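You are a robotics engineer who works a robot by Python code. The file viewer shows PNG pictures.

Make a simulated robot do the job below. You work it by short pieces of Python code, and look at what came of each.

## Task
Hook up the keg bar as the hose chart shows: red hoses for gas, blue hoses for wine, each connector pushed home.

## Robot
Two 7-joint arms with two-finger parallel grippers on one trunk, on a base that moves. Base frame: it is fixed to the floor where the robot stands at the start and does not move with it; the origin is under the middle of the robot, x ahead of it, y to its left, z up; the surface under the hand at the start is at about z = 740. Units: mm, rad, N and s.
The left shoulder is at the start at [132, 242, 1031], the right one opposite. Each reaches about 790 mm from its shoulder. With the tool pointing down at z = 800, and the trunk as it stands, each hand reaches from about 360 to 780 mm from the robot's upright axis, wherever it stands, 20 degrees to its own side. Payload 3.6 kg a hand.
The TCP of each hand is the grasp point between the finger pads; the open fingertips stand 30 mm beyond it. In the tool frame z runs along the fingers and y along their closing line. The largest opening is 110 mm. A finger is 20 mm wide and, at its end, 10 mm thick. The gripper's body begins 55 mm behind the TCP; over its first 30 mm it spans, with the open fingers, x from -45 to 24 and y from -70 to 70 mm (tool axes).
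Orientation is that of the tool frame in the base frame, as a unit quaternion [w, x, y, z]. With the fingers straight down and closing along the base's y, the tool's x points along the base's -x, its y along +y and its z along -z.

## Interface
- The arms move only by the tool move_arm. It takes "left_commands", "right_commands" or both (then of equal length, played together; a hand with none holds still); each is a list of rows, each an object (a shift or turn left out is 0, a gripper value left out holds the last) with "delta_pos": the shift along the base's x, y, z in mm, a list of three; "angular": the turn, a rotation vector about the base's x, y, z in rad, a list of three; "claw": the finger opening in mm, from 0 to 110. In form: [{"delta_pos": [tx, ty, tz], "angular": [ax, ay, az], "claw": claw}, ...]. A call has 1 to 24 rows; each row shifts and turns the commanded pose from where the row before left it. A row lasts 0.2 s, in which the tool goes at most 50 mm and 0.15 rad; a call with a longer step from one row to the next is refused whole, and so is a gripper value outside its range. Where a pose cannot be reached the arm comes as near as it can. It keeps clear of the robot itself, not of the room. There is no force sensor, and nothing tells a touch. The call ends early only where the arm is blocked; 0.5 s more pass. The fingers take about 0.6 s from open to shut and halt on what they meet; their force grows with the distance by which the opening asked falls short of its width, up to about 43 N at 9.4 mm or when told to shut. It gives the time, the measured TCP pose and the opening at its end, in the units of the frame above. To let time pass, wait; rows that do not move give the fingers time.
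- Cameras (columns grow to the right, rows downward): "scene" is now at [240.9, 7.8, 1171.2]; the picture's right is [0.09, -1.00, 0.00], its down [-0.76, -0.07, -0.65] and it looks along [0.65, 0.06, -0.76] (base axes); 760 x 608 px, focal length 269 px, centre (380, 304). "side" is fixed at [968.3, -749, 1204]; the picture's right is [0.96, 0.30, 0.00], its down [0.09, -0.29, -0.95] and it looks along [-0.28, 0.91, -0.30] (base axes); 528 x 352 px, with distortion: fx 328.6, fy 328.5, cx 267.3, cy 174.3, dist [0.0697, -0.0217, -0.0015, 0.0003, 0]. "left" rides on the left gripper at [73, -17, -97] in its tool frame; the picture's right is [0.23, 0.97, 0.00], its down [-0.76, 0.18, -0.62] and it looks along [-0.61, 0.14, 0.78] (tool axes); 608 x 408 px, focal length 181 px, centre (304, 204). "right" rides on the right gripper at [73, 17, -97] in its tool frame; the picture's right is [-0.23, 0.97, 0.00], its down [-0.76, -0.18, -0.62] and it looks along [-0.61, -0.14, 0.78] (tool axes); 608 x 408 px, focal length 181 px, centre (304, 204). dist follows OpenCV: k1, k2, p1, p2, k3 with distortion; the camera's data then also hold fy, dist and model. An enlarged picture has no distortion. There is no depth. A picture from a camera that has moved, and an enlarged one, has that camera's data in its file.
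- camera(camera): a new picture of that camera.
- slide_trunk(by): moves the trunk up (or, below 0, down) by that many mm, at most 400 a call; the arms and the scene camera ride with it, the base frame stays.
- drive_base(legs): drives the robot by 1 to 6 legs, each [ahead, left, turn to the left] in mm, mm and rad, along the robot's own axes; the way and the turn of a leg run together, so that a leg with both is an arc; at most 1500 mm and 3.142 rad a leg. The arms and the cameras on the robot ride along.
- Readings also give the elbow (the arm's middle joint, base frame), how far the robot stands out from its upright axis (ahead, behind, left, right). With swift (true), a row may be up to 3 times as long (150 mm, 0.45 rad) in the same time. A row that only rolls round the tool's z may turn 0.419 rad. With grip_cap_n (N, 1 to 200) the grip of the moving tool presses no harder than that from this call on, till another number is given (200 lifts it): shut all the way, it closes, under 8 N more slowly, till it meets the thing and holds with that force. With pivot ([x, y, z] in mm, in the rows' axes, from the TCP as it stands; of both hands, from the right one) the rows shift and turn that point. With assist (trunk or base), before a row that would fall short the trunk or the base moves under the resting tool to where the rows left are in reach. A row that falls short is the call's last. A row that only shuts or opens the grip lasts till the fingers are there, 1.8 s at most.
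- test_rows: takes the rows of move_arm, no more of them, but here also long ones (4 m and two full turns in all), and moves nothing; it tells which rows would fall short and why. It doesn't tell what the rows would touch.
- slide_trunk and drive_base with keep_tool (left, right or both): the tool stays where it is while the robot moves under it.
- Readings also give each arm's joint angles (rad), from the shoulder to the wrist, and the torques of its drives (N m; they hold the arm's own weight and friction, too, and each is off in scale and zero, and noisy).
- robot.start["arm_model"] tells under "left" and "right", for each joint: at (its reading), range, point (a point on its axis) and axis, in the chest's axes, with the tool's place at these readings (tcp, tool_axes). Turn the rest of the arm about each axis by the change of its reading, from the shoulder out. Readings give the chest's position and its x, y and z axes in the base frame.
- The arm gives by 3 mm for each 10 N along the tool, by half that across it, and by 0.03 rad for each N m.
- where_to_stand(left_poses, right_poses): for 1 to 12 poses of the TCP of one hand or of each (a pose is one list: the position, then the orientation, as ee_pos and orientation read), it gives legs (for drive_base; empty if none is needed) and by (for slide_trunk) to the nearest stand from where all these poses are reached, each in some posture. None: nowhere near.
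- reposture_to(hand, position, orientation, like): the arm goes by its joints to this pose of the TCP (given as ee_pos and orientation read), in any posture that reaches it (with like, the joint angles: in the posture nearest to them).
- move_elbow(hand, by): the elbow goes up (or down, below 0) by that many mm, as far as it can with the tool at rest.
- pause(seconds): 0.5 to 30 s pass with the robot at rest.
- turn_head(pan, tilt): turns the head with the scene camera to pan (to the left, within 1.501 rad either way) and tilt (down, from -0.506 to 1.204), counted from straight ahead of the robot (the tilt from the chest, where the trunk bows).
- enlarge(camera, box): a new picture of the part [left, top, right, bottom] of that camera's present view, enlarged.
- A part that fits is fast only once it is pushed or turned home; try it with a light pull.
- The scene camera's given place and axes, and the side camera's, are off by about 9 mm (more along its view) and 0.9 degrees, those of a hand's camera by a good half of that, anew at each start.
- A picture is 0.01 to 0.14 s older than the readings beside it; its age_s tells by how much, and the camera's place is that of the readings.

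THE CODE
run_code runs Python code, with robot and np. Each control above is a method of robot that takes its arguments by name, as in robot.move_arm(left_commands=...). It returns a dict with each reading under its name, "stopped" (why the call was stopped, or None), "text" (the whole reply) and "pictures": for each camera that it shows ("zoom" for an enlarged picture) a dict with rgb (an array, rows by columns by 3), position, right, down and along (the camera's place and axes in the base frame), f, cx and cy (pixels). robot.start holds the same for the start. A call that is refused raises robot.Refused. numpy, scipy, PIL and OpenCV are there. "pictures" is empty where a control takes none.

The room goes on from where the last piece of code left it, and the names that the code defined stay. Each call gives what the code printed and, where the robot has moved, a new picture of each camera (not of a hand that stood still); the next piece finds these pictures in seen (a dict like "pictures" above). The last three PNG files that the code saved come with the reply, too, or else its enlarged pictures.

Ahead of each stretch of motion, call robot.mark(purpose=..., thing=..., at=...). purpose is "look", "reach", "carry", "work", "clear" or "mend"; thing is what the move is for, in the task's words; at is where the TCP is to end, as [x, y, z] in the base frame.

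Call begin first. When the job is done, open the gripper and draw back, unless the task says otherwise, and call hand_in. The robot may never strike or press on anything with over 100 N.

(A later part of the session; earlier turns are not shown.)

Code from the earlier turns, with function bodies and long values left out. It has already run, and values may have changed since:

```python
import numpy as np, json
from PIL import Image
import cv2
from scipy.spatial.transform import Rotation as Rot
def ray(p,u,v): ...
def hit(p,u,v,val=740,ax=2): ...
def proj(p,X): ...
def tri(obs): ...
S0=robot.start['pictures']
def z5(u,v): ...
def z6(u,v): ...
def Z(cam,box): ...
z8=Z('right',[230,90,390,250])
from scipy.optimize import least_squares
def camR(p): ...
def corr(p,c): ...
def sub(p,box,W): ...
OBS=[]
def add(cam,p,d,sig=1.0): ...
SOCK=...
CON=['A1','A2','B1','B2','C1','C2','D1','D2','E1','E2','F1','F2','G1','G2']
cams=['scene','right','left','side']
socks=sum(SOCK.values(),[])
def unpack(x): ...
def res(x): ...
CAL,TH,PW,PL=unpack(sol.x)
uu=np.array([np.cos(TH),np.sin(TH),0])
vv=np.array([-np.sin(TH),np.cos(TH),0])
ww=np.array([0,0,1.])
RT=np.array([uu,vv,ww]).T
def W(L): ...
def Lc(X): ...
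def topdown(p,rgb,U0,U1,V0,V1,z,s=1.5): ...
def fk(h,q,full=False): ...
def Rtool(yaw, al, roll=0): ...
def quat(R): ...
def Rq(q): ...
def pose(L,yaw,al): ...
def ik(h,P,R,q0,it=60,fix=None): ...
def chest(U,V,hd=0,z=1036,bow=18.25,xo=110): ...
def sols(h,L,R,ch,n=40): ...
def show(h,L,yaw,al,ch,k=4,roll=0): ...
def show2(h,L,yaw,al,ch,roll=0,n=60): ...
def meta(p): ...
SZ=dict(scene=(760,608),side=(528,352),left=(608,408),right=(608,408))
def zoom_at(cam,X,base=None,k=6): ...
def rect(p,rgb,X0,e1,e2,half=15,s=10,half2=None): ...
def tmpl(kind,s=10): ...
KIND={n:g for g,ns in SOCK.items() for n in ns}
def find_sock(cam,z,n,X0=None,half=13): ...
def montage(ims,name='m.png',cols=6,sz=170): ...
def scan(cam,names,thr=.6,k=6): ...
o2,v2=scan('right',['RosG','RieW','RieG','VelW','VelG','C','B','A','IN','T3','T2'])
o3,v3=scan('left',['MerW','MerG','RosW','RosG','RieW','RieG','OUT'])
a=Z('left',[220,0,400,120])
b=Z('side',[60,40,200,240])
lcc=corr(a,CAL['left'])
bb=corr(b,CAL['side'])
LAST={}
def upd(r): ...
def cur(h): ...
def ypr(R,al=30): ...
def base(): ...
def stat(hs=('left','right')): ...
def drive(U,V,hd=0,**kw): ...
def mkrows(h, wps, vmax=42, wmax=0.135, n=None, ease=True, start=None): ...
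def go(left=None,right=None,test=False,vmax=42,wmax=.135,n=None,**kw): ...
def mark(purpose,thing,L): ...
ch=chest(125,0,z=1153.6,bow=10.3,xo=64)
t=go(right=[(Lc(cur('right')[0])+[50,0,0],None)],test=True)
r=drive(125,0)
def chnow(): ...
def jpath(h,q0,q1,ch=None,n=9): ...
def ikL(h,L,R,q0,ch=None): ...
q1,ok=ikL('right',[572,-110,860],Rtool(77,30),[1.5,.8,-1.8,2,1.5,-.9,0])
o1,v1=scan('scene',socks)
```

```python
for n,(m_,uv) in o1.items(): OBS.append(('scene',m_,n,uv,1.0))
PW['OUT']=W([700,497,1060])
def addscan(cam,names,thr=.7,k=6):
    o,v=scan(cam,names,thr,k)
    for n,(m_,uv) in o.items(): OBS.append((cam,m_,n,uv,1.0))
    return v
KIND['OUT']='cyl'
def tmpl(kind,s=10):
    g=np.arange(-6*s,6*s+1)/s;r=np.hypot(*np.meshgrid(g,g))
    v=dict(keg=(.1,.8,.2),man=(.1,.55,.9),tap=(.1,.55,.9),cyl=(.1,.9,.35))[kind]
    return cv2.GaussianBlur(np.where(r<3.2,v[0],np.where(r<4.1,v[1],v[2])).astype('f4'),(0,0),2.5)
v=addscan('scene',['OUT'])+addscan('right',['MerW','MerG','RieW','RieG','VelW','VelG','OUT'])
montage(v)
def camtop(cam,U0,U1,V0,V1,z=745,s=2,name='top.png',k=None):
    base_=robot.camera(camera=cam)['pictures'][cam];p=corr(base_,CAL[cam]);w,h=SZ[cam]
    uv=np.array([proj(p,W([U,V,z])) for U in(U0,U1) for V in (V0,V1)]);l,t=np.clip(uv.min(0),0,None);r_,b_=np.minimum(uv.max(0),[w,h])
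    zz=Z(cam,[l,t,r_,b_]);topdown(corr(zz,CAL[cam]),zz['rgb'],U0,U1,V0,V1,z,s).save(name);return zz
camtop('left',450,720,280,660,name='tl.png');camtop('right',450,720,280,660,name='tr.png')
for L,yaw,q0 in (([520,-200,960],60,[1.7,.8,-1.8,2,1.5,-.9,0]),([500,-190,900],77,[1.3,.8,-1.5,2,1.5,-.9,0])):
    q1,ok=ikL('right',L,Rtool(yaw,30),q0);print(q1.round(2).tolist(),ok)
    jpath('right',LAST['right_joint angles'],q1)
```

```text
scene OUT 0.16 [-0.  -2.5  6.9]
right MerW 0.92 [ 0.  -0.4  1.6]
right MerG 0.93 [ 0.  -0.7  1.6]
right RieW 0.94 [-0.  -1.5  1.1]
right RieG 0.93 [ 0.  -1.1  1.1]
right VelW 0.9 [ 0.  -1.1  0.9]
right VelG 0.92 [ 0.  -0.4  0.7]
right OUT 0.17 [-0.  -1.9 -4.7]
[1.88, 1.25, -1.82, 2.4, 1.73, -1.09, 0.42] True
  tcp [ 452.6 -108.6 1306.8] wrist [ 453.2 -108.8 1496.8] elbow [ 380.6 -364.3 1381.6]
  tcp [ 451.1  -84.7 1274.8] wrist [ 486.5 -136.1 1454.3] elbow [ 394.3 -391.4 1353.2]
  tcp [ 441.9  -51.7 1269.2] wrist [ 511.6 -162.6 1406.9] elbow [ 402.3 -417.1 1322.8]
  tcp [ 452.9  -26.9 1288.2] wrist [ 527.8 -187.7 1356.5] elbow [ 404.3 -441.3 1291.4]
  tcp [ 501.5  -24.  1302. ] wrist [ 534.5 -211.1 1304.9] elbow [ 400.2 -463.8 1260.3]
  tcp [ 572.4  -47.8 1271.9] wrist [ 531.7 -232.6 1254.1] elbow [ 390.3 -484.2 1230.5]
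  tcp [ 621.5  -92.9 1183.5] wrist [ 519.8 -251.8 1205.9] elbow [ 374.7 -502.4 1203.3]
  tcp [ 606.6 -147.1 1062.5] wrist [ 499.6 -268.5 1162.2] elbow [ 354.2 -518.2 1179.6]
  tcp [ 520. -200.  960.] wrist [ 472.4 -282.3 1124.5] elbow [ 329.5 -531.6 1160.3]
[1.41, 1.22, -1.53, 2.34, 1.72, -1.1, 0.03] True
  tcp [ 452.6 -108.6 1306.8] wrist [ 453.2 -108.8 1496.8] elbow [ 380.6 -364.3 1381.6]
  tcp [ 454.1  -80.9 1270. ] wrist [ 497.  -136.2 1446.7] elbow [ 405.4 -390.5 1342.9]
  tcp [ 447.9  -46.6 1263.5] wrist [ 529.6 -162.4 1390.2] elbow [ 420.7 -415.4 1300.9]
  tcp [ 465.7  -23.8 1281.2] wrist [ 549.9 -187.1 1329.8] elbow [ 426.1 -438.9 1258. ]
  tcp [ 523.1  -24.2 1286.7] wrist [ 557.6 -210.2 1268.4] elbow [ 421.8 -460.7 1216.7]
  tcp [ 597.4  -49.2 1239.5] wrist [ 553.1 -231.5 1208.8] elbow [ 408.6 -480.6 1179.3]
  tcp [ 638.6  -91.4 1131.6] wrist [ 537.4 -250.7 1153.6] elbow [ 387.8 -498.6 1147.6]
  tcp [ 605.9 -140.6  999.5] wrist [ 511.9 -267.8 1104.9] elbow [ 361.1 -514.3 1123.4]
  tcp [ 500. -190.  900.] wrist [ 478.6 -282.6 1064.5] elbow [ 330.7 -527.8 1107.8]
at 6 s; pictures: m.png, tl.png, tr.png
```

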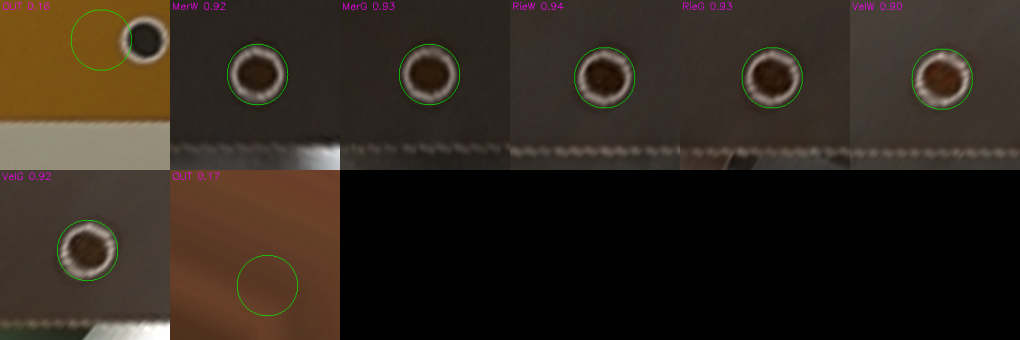

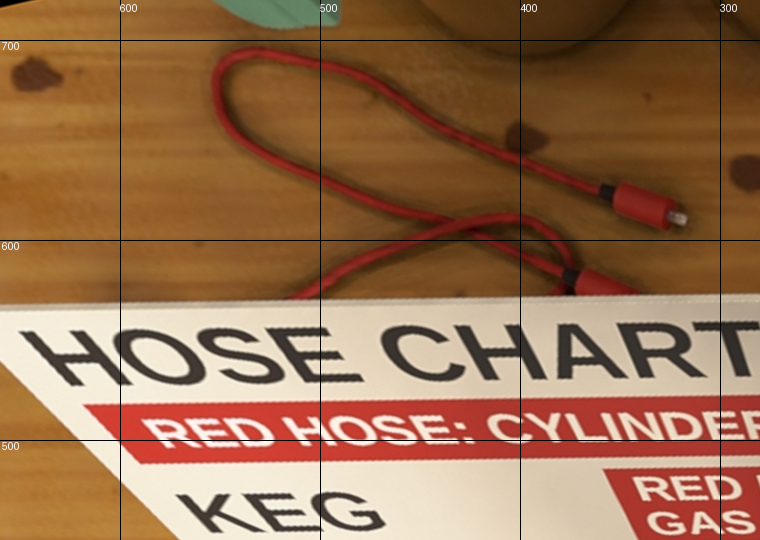

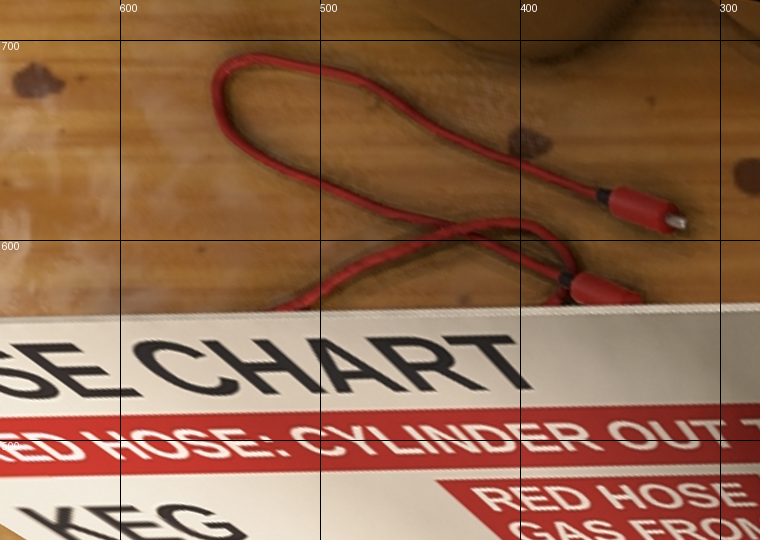

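```python
z=zoom_at('scene',PW['OUT']);uv,X,s_,_=find_sock('scene',z,'OUT',half=22);print(s_,Lc(X));OBS.append(('scene',meta(z),'OUT',uv,1.0))
EXTRA={}   # free points: name -> xyz
def BA(verbose=True):
    global CAL,TH,uu,vv,RT,PW,PL,XBA
    obs=[o for o in OBS];keys=[(o[0],)+tuple(np.round(o[1]['position'],1))+tuple(np.round(o[1]['along'],4)) for o in obs]
    st=sorted(set(keys));si=np.array([st.index(k) for k in keys]);ci=np.array([cams.index(o[0]) for o in obs])
    free=sorted({o[2] for o in obs}-set(socks));names=socks+free;ni=np.array([names.index(o[2]) for o in obs])
    P0=np.array([o[1]['position'] for o in obs],float);R0=np.array([camR(o[1]) for o in obs]);F=np.array([o[1]['f'] for o in obs])
    Cc=np.array([[o[1]['cx'],o[1]['cy']] for o in obs]);UV=np.array([o[3] for o in obs]);SG=np.array([o[4] for o in obs])
    ssig=np.array([dict(scene=[.3]*3+[1.]*3,side=[.01]*6).get(k[0],[.4]*3+[2.]*3) for k in st])
    gi=np.array([list(SOCK).index(KIND[n]) for n in socks]);ns=len(socks)
    x0=np.r_[np.concatenate([CAL[c]*[1,1,1,1e3,1e3,1e3] for c in cams]),TH*1e3,np.concatenate([PL[v[0]][[0,2]] for v in SOCK.values()]),[PL[n][1] for n in socks],np.concatenate([PW[n] for n in free]),np.zeros(6*len(st))]
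    csig=np.array([np.r_[4,4,8,9,9,9]*(1 if c in('scene','side') else .55) for c in cams])
    isc=np.array([n in CON for n in free])
    def un(x):
        C=x[:24].reshape(4,6);th=x[24]/1e3;G=x[25:33].reshape(4,2);V=x[33:33+ns];Fp=x[33+ns:33+ns+3*len(free)].reshape(-1,3);S=x[33+ns+3*len(free):].reshape(-1,6)
        L=np.c_[G[gi,0],V,G[gi,1]];P=np.vstack([L@Rot.from_euler('z',th).as_matrix().T,Fp]);return C,th,P,S,Fp
    def f(x):
        C,th,P,S,Fp=un(x);c=C[ci]+S[si]
        X=np.einsum('nji,nj->ni',R0,P[ni]-P0)-c[:,:3];X=Rot.from_rotvec(-c[:,3:]/1e3).apply(X)
        r=(Cc+F[:,None]*X[:,:2]/X[:,2:]-UV)/SG[:,None]
        return np.r_[r.ravel(),(C/csig).ravel(),(S/ssig).ravel(),(Fp[isc,2]-Fp[isc,2].mean())/1.]
    s=least_squares(f,x0,loss='soft_l1',f_scale=1.5);C,TH,P,S,Fp=un(s.x)
    CAL={c:C[i]*[1,1,1,1e-3,1e-3,1e-3] for i,c in enumerate(cams)}
    uu=np.array([np.cos(TH),np.sin(TH),0]);vv=np.array([-np.sin(TH),np.cos(TH),0]);RT=np.array([uu,vv,ww]).T
    PW.update({n:P[i] for i,n in enumerate(names)});PL={n:Lc(p) for n,p in PW.items()}
    if verbose:
        sd_=np.sqrt(np.diag(np.linalg.pinv(s.jac.T@s.jac)))
        print('rms',np.sqrt(np.mean(s.fun[:2*len(obs)]**2)).round(2),'th',round(np.degrees(TH),2),'states',len(st))
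        for i,c in enumerate(cams): print(c,C[i],'+-',sd_[6*i:6*i+6])
        for j,(g,v) in enumerate(SOCK.items()): print(g,PL[v[0]][[0,2]],'+-',sd_[25+2*j:27+2*j],np.array([PL[n][1] for n in v]))
        print('con z',Fp[isc,2].mean().round(1))
BA()
mark('reach','blue hose connector',[588,-52,775])
L=[540,-160,890];q1,ok=ikL('right',L,Rtool(77,30),[1.3,.8,-1.5,2,1.5,-.9,0]);print(q1.round(2).tolist(),ok)
r=upd(robot.reposture_to(hand='right',position=W(L).tolist(),orientation=quat(Rtool(77,30)),like=q1.tolist()));stat()
r=upd(robot.turn_head(pan=0.0,tilt=0.7))
```

```text
0.5978915691375732 [ 700.   487.8 1066.8]
rms 0.28 th 13.6 states 10
scene [ -6.3  -1.9 -10.   -0.6   8.2  -2.5] +- [1.2 1.6 1.5 2.  2.1 1.7]
right [ 0.2 -0.6 -0.7 -4.8 -2.4 -0.4] +- [1.4 1.8 1.7 2.9 2.7 2.3]
left [ 0.6  0.2 -5.5 -1.9 -5.6  0.4] +- [1.8 1.9 1.9 3.4 3.3 2.6]
side [1.  1.1 1.5 2.3 0.9 2. ] +- [3.5 3.5 5.9 4.1 3.6 5. ]
keg [717.2 960.8] +- [2.3 2.3] [-77.9 -30.   71.8 119.7 221.5 269.4 371.4 419.4]
man [ 776.9 1037.8] +- [2.5 2.3] [ 80.8 140.6 200.5 260.4 330.3]
tap [ 776.9 1117.6] +- [2.4 2.2] [-53.7  95.7 245.3 395. ]
cyl [ 751.2 1034.2] +- [3.8 2.8] [539.2]
con z 751.6
[1.42, 1.05, -1.54, 2.18, 1.71, -1.11, 0.06] True
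left tcp [ 444.6  128.8 1305.4] yaw/pitch/roll [ -0.  -29.6   0.1] w 109.8 elbow [ 374.4  383.8 1375.9] q [2.67, 0.57, -1.51, 1.74, -1.64, 2.48, -2.75]
right tcp [ 540.3 -158.9  888.7] yaw/pitch/roll [77.  -0.1 -0.1] w 110.0 elbow [ 375.  -499.9 1093.9] q [1.42, 1.05, -1.53, 2.19, 1.71, -1.12, 0.06]
base [121.1  -4.5  -0.1] chest [ 186.5   -2.2 1155.4] t 10.2 stopped None
at 12 s; pictures: scene, right, side, 091_zoom.png
```

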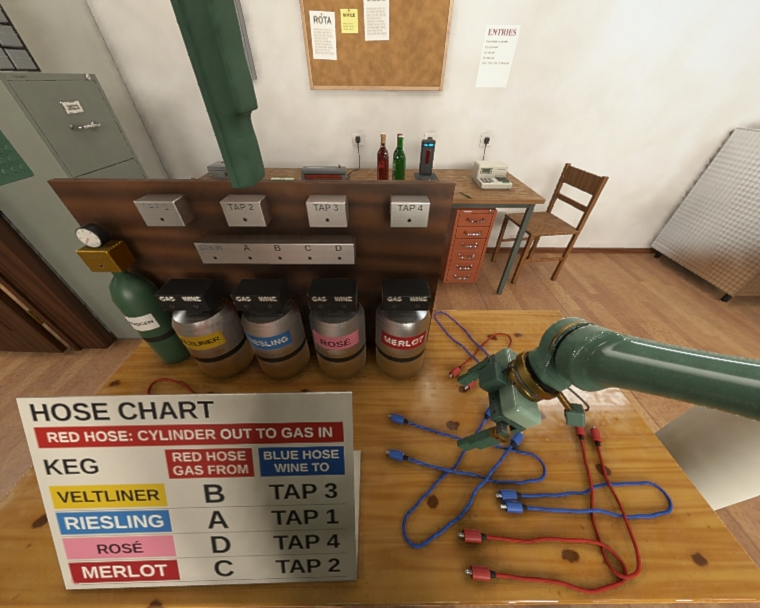

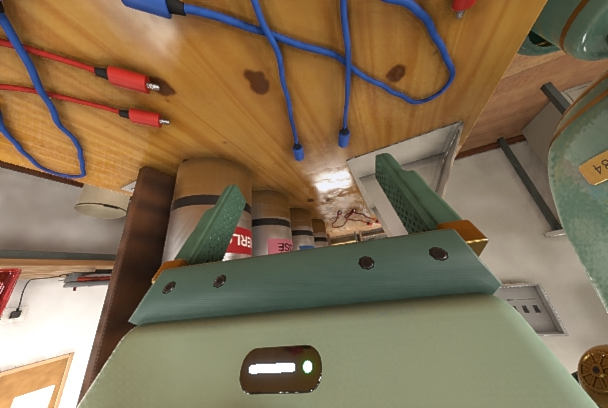

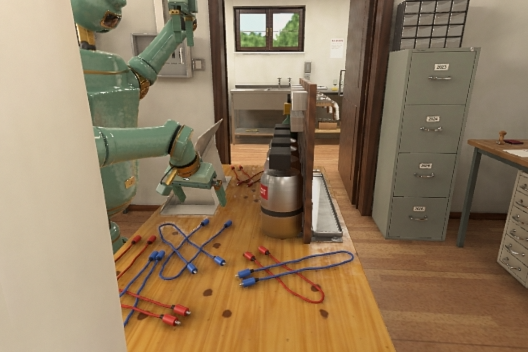

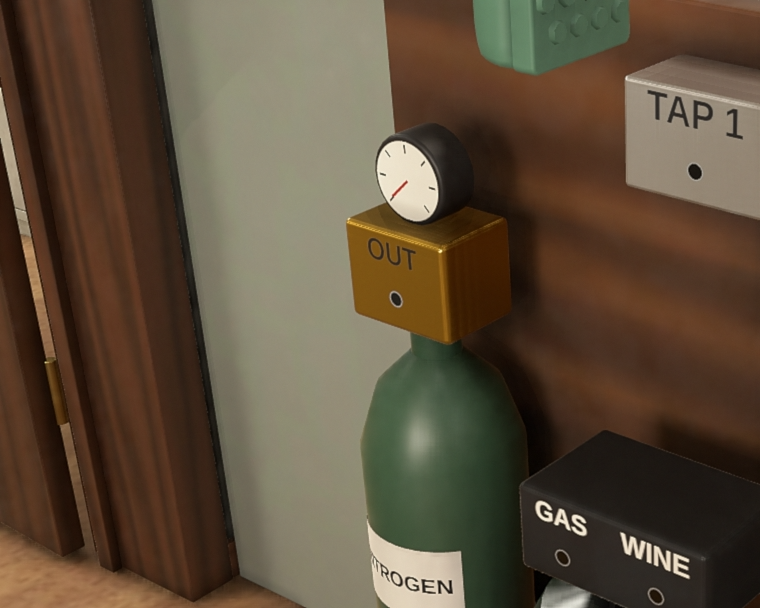

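```python
from scipy.ndimage import map_coordinates,gaussian_filter
from scipy.spatial import ConvexHull
CR,CLn=9.0,27.0
def projN(p,X):
    c=(X-np.array(p['position']))@camR(p);return np.array([p['cx'],p['cy']])+p['f']*c[:,:2]/c[:,2:]
def dirv(yaw,pit): y=np.radians(yaw);t=np.radians(pit);return W([np.cos(y)*np.cos(t),np.sin(y)*np.cos(t),np.sin(t)])
def circ(c,d,r,n=72):
    e1=np.cross(ww,d);e1/=np.linalg.norm(e1);e2=np.cross(d,e1);a=np.arange(n)*2*np.pi/n
    return c+r*(np.cos(a)[:,None]*e1+np.sin(a)[:,None]*e2)
def hull(p,c,d,r,L):
    uv=projN(p,np.vstack([circ(c+d*L/2,d,r),circ(c-d*L/2,d,r)]));return uv[ConvexHull(uv).vertices]
def cscore(rgb,col):
    f=gaussian_filter(rgb.astype('f4'),(.7,.7,0));R_,G_,B_=f[...,0],f[...,1],f[...,2];t=R_+G_+B_+40
    if col=='b': return np.clip(((B_-(R_+G_)/2)/t-.04)/.12,0,1),f
    return np.clip(((R_-G_-.8*np.abs(G_-B_))/t-.13)/.15,0,1),f
def sdist(H,Q):
    E=np.roll(H,-1,0)-H;N=np.c_[E[:,1],-E[:,0]];N/=np.linalg.norm(N,axis=1)[:,None]+1e-12
    return np.max(np.einsum('qhk,hk->qh',Q[:,None]-H[None],N),1)
def edges(p,S,f,H,w,occl=True):
    Hc=np.vstack([H,H[:1]]);s=np.r_[0,np.cumsum(np.linalg.norm(np.diff(Hc,axis=0),axis=1))];t=np.linspace(0,s[-1],120,endpoint=False)
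    g=lambda t:np.c_[np.interp(t%s[-1],s,Hc[:,0]),np.interp(t%s[-1],s,Hc[:,1])]
    Q=g(t);T=g(t+1)-g(t-1);N=np.c_[T[:,1],-T[:,0]];N/=np.linalg.norm(N,axis=1)[:,None];ks=np.arange(-w-3,w+3.01,.25);out=[]
    for q,n in zip(Q,N):
        P=q+ks[:,None]*n
        if P.min()<0 or P[:,0].max()>=S.shape[1]-1 or P[:,1].max()>=S.shape[0]-1: continue
        pr=map_coordinates(S,[P[:,1],P[:,0]],order=1);i=np.where((pr[:-1]>=.5)&(pr[1:]<.5))[0];i=i[(i>=12)&(i<len(ks)-13)]
        if not len(i):continue
        i=i[np.argmin(np.abs(ks[i]))]
        if pr[i-10]<.6 or pr[i+11]>.4: continue
        cols=np.array([map_coordinates(f[...,c],[P[i-11:i+13,1],P[i-11:i+13,0]],order=1) for c in range(3)]).T
        ci,co=cols[0],cols[-1]
        if occl and co[1]>co[0]*1.18 and co[1]>co[2]*1.02: continue
        a=(cols-ci)@(co-ci)/((co-ci)@(co-ci)+1e-6);j=np.where((a[:-1]<.5)&(a[1:]>=.5))[0]
        if not len(j):continue
        j=j[0];out.append(q+n*(ks[i-11+j]+.25*(.5-a[j])/(a[j+1]-a[j])))
    return np.array(out).reshape(-1,2)
def fitcon(views,col,x0,sig=(20,20,20,30,10),dims=False,w0=3.5,vis=None,prior=None):
    # views: list of (cam,zoom); x: U,V,Z,yaw,pitch of the body centre
    V=[(corr(z,CAL[c]),)+cscore(z['rgb'],col) for c,z in views];x0=np.array(x0,float);x=np.r_[x0,CR,CLn]
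    sg=np.r_[sig,[3,3] if dims else [1e-3,1e-3]];xp=x.copy()
    for wmm in (w0,w0,w0*.6,1.2,.8,.6):
        E=[];sc_=[]
        for p,S,f in V:
            k=p['f']/((W(x[:3])-p['position'])@p['along']);sc_.append(k)
            E.append(edges(p,S,f,hull(p,W(x[:3]),dirv(*x[3:5]),x[5],x[6]),max(2,wmm*k)))
        def fn(x):
            r=[sdist(hull(p,W(x[:3]),dirv(*x[3:5]),x[5],x[6]),e)/max(.6,.1*k) for (p,S,f),e,k in zip(V,E,sc_) if len(e)]
            return np.concatenate(r+[(x-xp)/sg]+([prior(x)] if prior else []))
        s=least_squares(fn,x,loss='cauchy',f_scale=max(1,wmm*1.5),diff_step=None,x_scale=np.minimum(sg,1));x=s.x
    ims=[]
    for (c,z),(p,S,f),e in zip(views,V,E):
        H=hull(p,W(x[:3]),dirv(*x[3:5]),x[5],x[6]);m=H.mean(0);hw=max(np.ptp(H,axis=0))*.95;k=340/(2*hw)
        im=cv2.warpAffine(np.ascontiguousarray(z['rgb']),np.array([[k,0,170-k*m[0]],[0,k,170-k*m[1]]]),(340,340),flags=cv2.INTER_CUBIC)
        tf=lambda q:np.round((q-m)*k+170).astype(np.int32);d=dirv(*x[3:5]);c0=W(x[:3])
        cv2.polylines(im,[tf(H)],True,(0,255,0),1)
        cv2.polylines(im,[tf(projN(p,circ(c0+d*(x[6]/2+PIN-3),d,3)))],True,(255,255,0),1)
        cv2.polylines(im,[tf(projN(p,np.array([c0+d*x[6]/2,c0+d*(x[6]/2+PIN)])))],False,(255,0,255),1)
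        for q in tf(e): cv2.circle(im,tuple(int(a) for a in q),1,(255,255,255),-1)
        cv2.putText(im,f'{c} n={len(e)} {np.sqrt(np.median(sdist(H,e)**2)) if len(e) else 0:.2f}',(3,14),0,.5,(255,255,255),1);ims.append(im)
    if vis is not None: vis+=ims
    return x if dims else x[:5]
PIN=10.
def views(cs,L):
    return [(c,zoom_at(c,W(L))) for c in cs]
CP={}
vis=[]
for n,yaw,col,cs in (('A1',77,'b',['scene','right','side']),('G2',135,'r',['scene','right','side']),('G1',135,'r',['scene','right','side'])):
    vw=views(cs,PL[n]);CP[n]=vw
    for v in vw: print(n,v[0],fitcon([v],col,np.r_[PL[n],yaw,0],sig=(20,20,.01,30,.01),dims=True,vis=vis).round(2).tolist())
montage(vis,cols=3,sz=340)
```

```text
A1 scene [588.02, -40.0, 751.42, 71.44, 0.0, 7.9, 25.41]
A1 right [587.62, -42.15, 751.42, 71.62, -0.0, 7.77, 24.64]
A1 side [587.52, -43.2, 751.42, 72.24, -0.0, 7.5, 25.85]
G2 scene [676.04, -220.23, 751.58, 131.94, 0.0, 8.98, 24.63]
G2 right [674.25, -221.59, 751.58, 131.44, 0.0, 7.68, 25.29]
G2 side [674.8, -223.0, 751.58, 131.78, -0.0, 7.72, 25.03]
G1 scene [708.87, -190.57, 751.38, 132.24, 0.0, 7.76, 25.35]
G1 right [707.77, -191.31, 751.38, 132.25, 0.0, 7.64, 25.32]
G1 side [708.38, -192.27, 751.38, 132.52, -0.0, 7.72, 24.91]
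at 12 s; pictures: m.png
```

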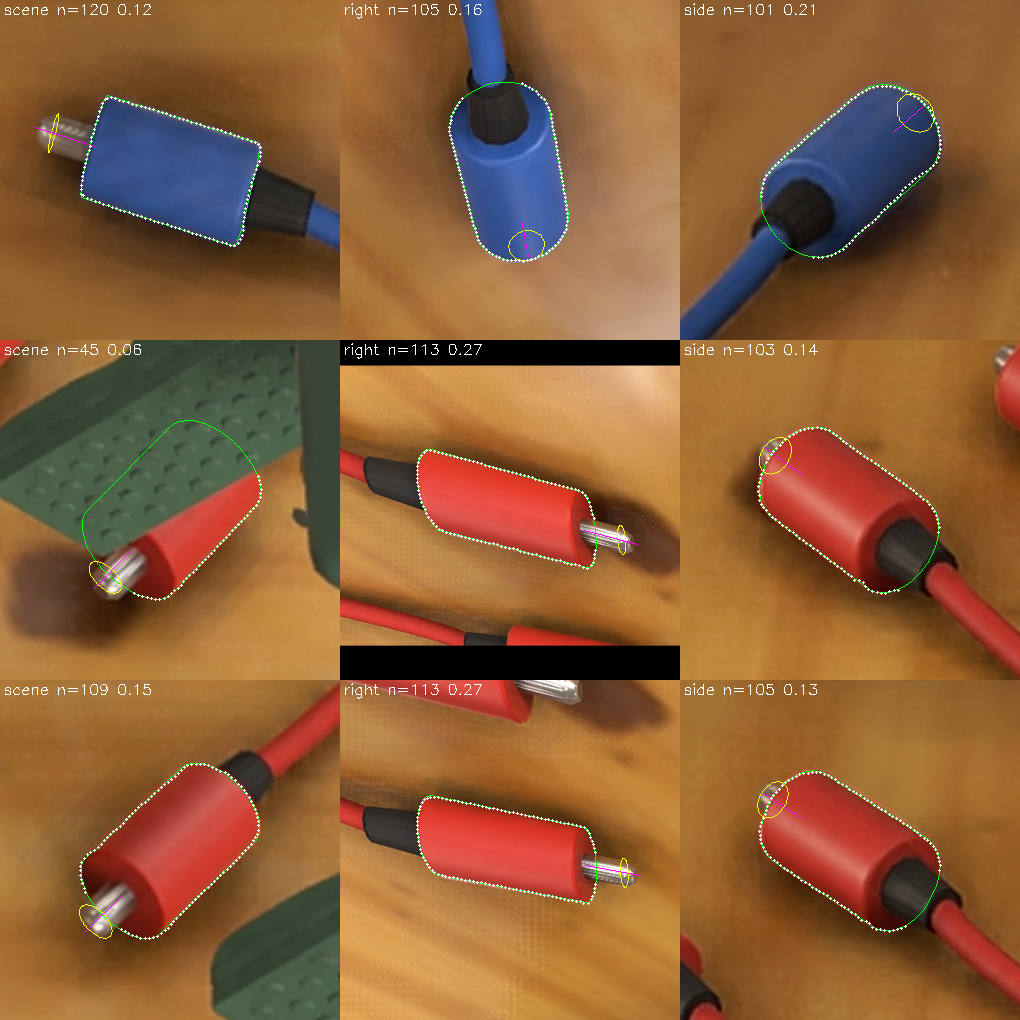

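```python
CR,CLn=7.95,25.9
def hull(p,c,d,r,L):
    k=.7;uv=projN(p,np.vstack([circ(c+s*d*(L/2-a),d,r-b,48) for s in(1,-1) for a,b in((0,k),(k,0))]));return uv[ConvexHull(uv).vertices]
YAW=dict(A1=72,A2=77,B1=-42,B2=-52,C1=90,C2=90,D1=88,D2=88,E1=-20,E2=-22,F1=-155,F2=-160,G1=132,G2=132)
COL={n:'b' if n[0] in 'ABCF' else 'r' for n in CON};COL.update(H1='r',H2='r',I1='r',I2='r')
OBS=[(c,p,n,uv,(3. if n in CON else s)) for c,p,n,uv,s in OBS]
vis=[]
def addcon(cam,n,vis=None,z=None):
    z=z or zoom_at(cam,PW[n]);x=fitcon([(cam,z)],COL[n],np.r_[PL[n],YAW[n],0],sig=(20,20,.01,30,.01),vis=vis)
    print(cam,n,x[:3]-PL[n],x[3].round(1));OBS.append((cam,meta(z),n,proj(corr(z,CAL[cam]),W(x[:3])),.7));return x
for cam,ns in dict(scene=['A1','A2','D1','D2','E1','E2','G1'],right=['A1','A2','G1','G2','B1'],side=['A1','A2','B1','B2','D1','D2','E1','E2','F1','F2','G1','G2'],left=['A1','A2','D1','D2','E1','E2']).items():
    for n in ns: addcon(cam,n,vis)
v=addscan('scene',socks)
BA();montage(vis)
print({n:PL[n].round(1).tolist() for n in CON})
```

```text
scene A1 [ 0.3 -0.4 -0. ] 71.6
scene A2 [ 0.2  0.  -0. ] 73.6
scene D1 [ 0.5  0.8 -0. ] 86.5
scene D2 [0.7 1.  0. ] 85.0
scene E1 [-0.6  0.5 -0. ] -21.4
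scene E2 [-0.1  0.4 -0. ] -20.4
scene G1 [ 1.2  0.5 -0. ] 132.1
right A1 [-0.  -2.5 -0. ] 71.2
right A2 [ 0.2 -2.3 -0. ] 72.2
right G1 [ 0.4  0.  -0. ] 132.9
right G2 [-0.4  1.2 -0. ] 131.8
right B1 [ 1.8 -0.8 -0. ] -42.3
side A1 [ 0.1 -4.  -0. ] 71.7
side A2 [-0.3 -2.2 -0. ] 74.0
side B1 [-0.2 -0.  -0. ] -42.9
side B2 [ 1.2 -0.4 -0. ] -51.4
side D1 [ 1.5 -2.4 -0. ] 87.2
side D2 [ 1.7 -1.7 -0. ] 85.8
side E1 [-0.2  0.4 -0. ] -22.1
side E2 [-0.   0.7 -0. ] -21.2
side F1 [-0.5 -0.2 -0. ] -145.5
side F2 [ 0.1 -0.4 -0. ] -149.5
side G1 [ 0.6 -1.2 -0. ] 132.2
side G2 [-0.1 -0.5 -0. ] 131.7
left A1 [ 0.8  1.2 -0. ] 70.8
left A2 [ 0.8  2.  -0. ] 73.4
left D1 [1.2 3.9 0. ] 86.4
left D2 [ 1.6  4.3 -0. ] 84.6
left E1 [ 4.1  3.  -0. ] -12.1
left E2 [0. 0. 0.] -22.0
scene MerW 0.96 [0.  0.1 0.4]
scene MerG 0.96 [0.  0.1 0.4]
scene RosW 0.89 [0.  0.  0.4]
scene RosG 0.94 [0.  0.  0.4]
scene RieW 0.94 [0.  0.  0.4]
scene RieG 0.95 [0.  0.  0.4]
scene VelW 0.96 [ 0.  -0.2  0.4]
scene VelG 0.96 [-0.  -0.1  0.3]
scene D 0.99 [-0.  -0.1  0.4]
scene C 0.99 [0.  0.  0.4]
scene B 0.98 [-0.  -0.1  0.3]
scene A 0.96 [0.  0.  0.3]
scene IN 0.93 [-0.  -0.1  0.4]
scene T4 0.94 [ 0.  -0.2  0.2]
scene T3 0.97 [0.  0.  0.3]
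scene T2 0.94 [0.  0.  0.4]
scene T1 0.88 [-0.  -0.1  0.4]
scene OUT 0.96 [-0.  -0.3  0.5]
rms 0.9 th 13.66 states 13
scene [-6.8 -0.9 -9.3 -0.5  8.  -3.1] +- [0.9 1.5 1.2 1.4 1.6 1.3]
right [ 1.1 -1.4 -0.7 -5.3 -3.8 -0.7] +- [0.9 1.6 1.4 2.1 2.3 1.9]
left [-1.   1.8 -5.3  2.  -2.5 -1. ] +- [1.5 1.8 1.7 2.7 2.5 2.2]
side [ 1.2  2.7 -2.5  3.6  2.6  1.4] +- [2.2 2.8 3.  2.8 1.9 2.9]
keg [717.3 959.7] +- [1.5 1.9] [-78.1 -30.1  71.7 119.6 221.4 269.3 371.2 419.1]
man [ 776.9 1036.7] +- [1.7 1.9] [ 80.7 140.5 200.4 260.2 330.1]
tap [ 776.9 1116.5] +- [1.8 1.9] [-53.9  95.6 245.2 394.8]
cyl [ 751.7 1032.9] +- [2.9 2.4] [539.3]
con z 749.3
{'A1': [588.4, -40.5, 748.9], 'A2': [514.7, -33.9, 749.4], 'B1': [604.3, -248.9, 750.4], 'B2': [545.2, -283.6, 749.4], 'C1': [448.1, -229.8, 749.3], 'C2': [430.1, -232.6, 749.3], 'D1': [392.7, -149.4, 748.8], 'D2': [349.6, -150.2, 748.8], 'E1': [563.5, -424.5, 749.2], 'E2': [550.7, -451.3, 749.6], 'F1': [671.5, -297.1, 749.4], 'F2': [685.5, -329.2, 749.4], 'G1': [709.6, -191.4, 748.9], 'G2': [675.7, -221.9, 748.8]}
at 12 s; pictures: m.png
```

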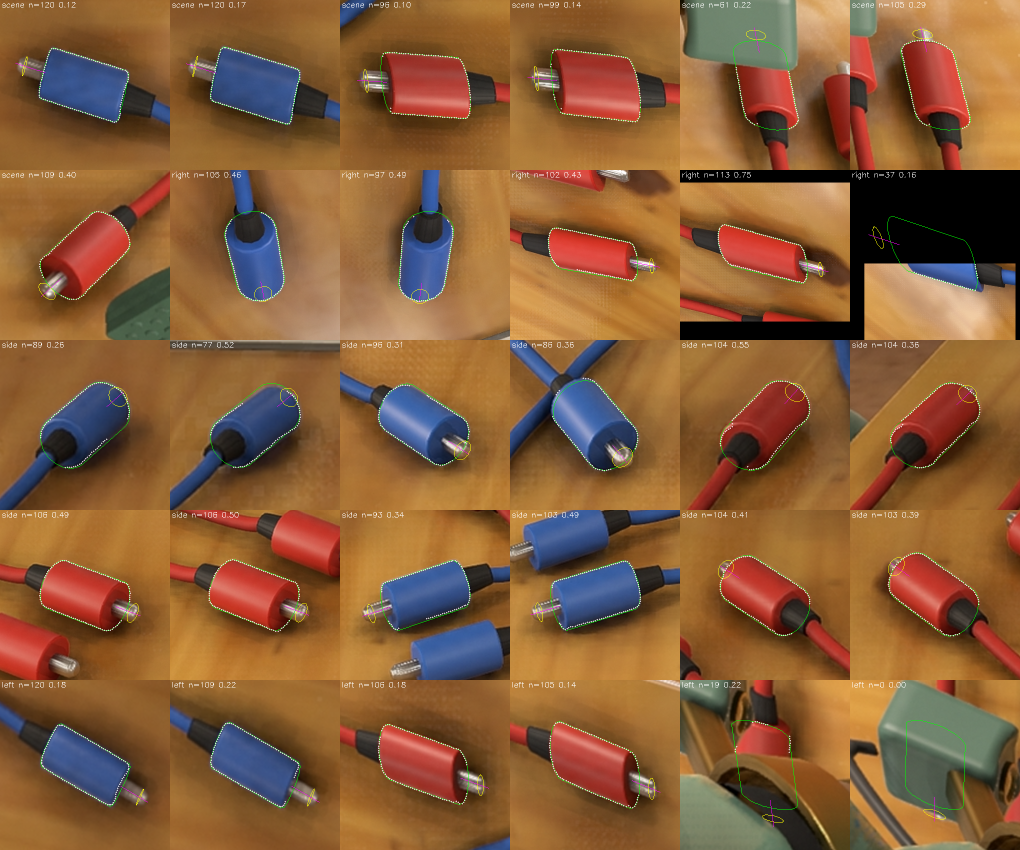

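```python
def drop(cam,names,sig=.7):
    global OBS
    OBS=[o for o in OBS if not(o[0]==cam and o[2] in names and o[4]==sig)]
drop('left',['E1','E2']);drop('right',['B1']);drop('scene',['E1'])
AL=25
def ypr(R,al=None):
    a=np.radians(AL if al is None else al);d=Lc(-np.cos(a)*R[:,0]+np.sin(a)*R[:,2]);y=Lc(R[:,1])
    return np.degrees([np.arctan2(d[1],d[0]),np.arcsin(d[2]),np.arcsin(y[2])])
def dl(yaw): return np.array([np.cos(np.radians(yaw)),np.sin(np.radians(yaw)),0])
def gpos(c,yaw,up=0,back=0,al=None,clear=1.,gb=2.5):
    a=np.radians(AL if al is None else al);hgt=30*np.cos(a)+10*np.sin(a)+clear-8
    return np.array(c[:3],float)-dl(yaw)*(gb+hgt*np.tan(a)+back)+[0,0,hgt+up]
mark('reach','blue hose connector',gpos(PL['A1'],71.5))
r=go(right=[(gpos(PL['A1'],71.5,up=24,back=10),Rtool(71.5,AL),40)],vmax=35);stat(['right'])
def fingers(cam,h=None,name='f.png',box=None,X=None):
    h=h or cam;P,R=cur(h);w=LAST[h+'_gripper_width']/2
    z=Z(cam,box) if box else zoom_at(cam,P+R@[0,0,25],k=4)
    p=corr(z,CAL[cam]);im=np.ascontiguousarray(z['rgb']).copy();k=2;im=cv2.resize(im,None,fx=k,fy=k,interpolation=cv2.INTER_CUBIC)
    for s in(1,-1):
        for pts in ([[10,s*w,0],[10,s*w,30],[-10,s*w,30],[-10,s*w,0]],[[10,s*(w+10),15],[10,s*(w+10),30],[10,s*w,30]]):
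            cv2.polylines(im,[np.round(projN(p,P+np.array(pts)@R.T)*k).astype(np.int32)],False,(255,255,0),1)
    Image.fromarray(im).save(name);return z
zf=fingers('right')
vis=[]
for n in('A1','A2'): addcon('right',n,vis)
montage(vis,cols=3,sz=340)
```

```text
right tcp [580.3 -64.1 798.9] yaw/pitch/roll [71.3  0.3  0.3] w 39.8 elbow [ 447.1 -402.4 1033.7] q [1.3, 0.62, -1.61, 1.85, 1.43, -1.12, 0.34]
base [121.1  -4.6  -0.2] chest [ 186.5   -2.6 1155.5] t 13.1 stopped None
right A1 [-1.6 -0.5 -0. ] 70.8
right A2 [-1.1 -0.1 -0. ] 73.2
at 13 s; pictures: scene, right, side, f.png, m.png
```

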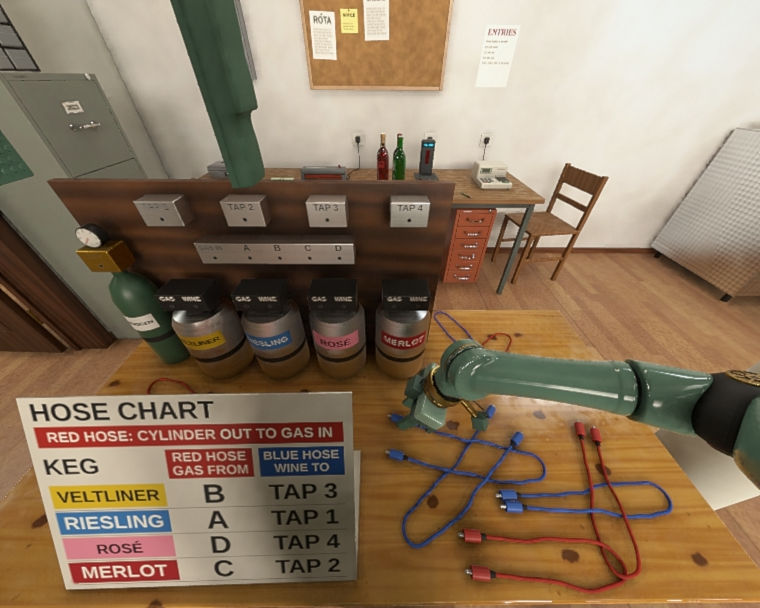

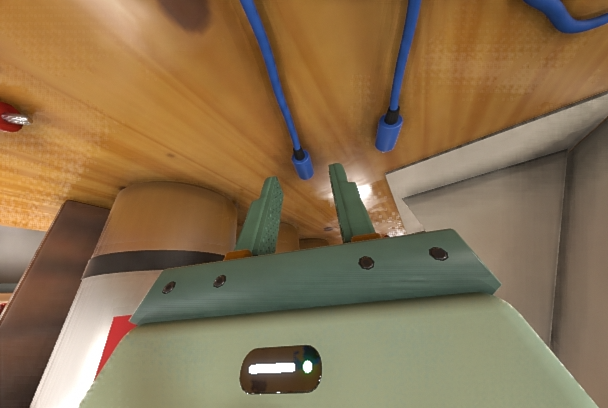

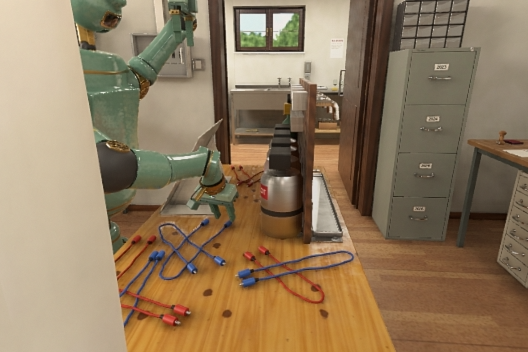

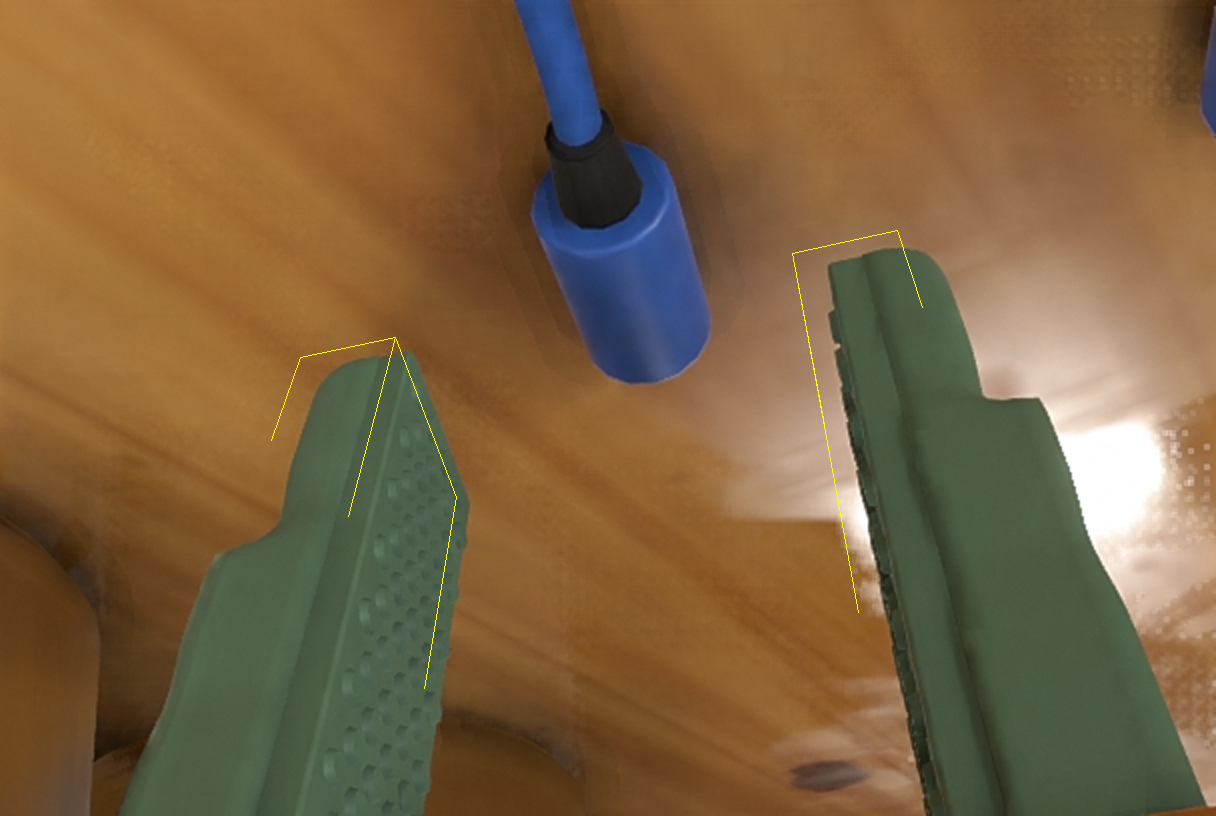

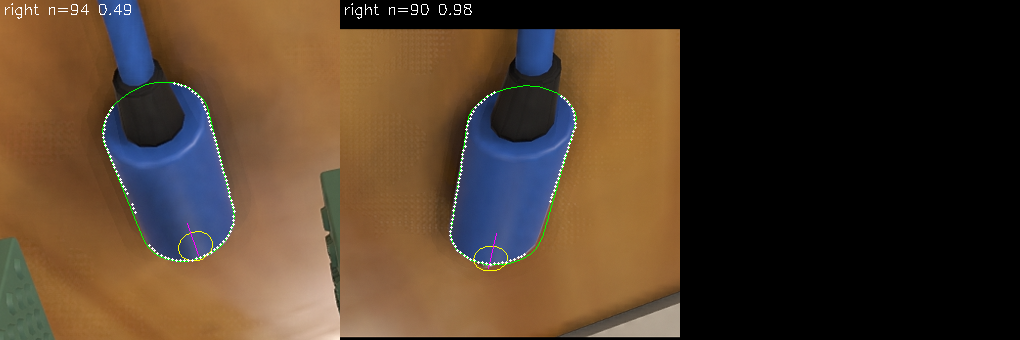

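```python
import glob
def rel(p,rd,h):
    P=np.array(rd[h+'_ee_pos']);R=Rq(rd[h+'_orientation']);return R.T@(np.array(p['position'])-P),R.T@camR(p)
for h in('left','right'):
    t,M=rel(S0[h],robot.start,h);print(h,'start',t,np.round(M.T,4).tolist())
for h in('left','right'):
    o=robot.camera(camera=h);t,M=rel(o['pictures'][h],LAST,h);print(h,'now',t,np.round(M.T,4).tolist())
print(o['text']);print(open('now.json').read()[:1500])
def crop(rgb,c,hw=30,k=8):
    l,t=int(c[0]-hw),int(c[1]-hw);im=cv2.warpAffine(np.ascontiguousarray(rgb),np.array([[k,0,k*(.5-l)-.5],[0,k,k*(.5-t)-.5]],float),(2*hw*k,2*hw*k),flags=cv2.INTER_CUBIC)
    for i in range(0,2*hw,10):
        cv2.putText(im,str(l+i),(i*k,10),0,.4,(255,255,0),1);cv2.line(im,(i*k,0),(i*k,18),(255,255,0));cv2.putText(im,str(t+i),(0,i*k+10),0,.4,(255,255,0),1);cv2.line(im,(0,i*k),(18,i*k),(255,255,0))
    return im
```

```text
left start [ 73.4 -17.2 -98.1] [[0.2277, 0.9737, 0.0004], [-0.7616, 0.1784, -0.623], [-0.6067, 0.1416, 0.7822]]
right start [ 71.8  17.5 -98.8] [[-0.2283, 0.9736, 0.0016], [-0.7606, -0.1774, -0.6246], [-0.6078, -0.1438, 0.781]]
left now [ 73.2 -16.6 -96.5] [[0.2253, 0.9743, 0.0018], [-0.7632, 0.1776, -0.6213], [-0.6056, 0.1386, 0.7836]]
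right now [ 72.6  18.1 -97.3] [[-0.2274, 0.9738, -0.0011], [-0.7638, -0.179, -0.6201], [-0.604, -0.1402, 0.7845]]
taken
{"scene": "pics/194_scene", "right": "pics/194_right", "left": "pics/194_left", "side": "pics/194_side"}
at 13 s; pictures: none, as the robot has not moved
```

```python
zl1=Z('left',[190,135,292,203]);zl2=Z('left',[330,160,432,228])
Image.fromarray(np.vstack([zl1['rgb'],zl2['rgb']])).save('a.png')
Image.fromarray(np.vstack([np.hstack([crop(z8['rgb'],(125,266),40,6),crop(z8['rgb'],(480,200),40,6)]),np.hstack([crop(zf['rgb'],(215,213),40,6),crop(zf['rgb'],(425,150),40,6)])])).save('b.png')
```

```text
at 13 s; pictures: a.png, b.png
```

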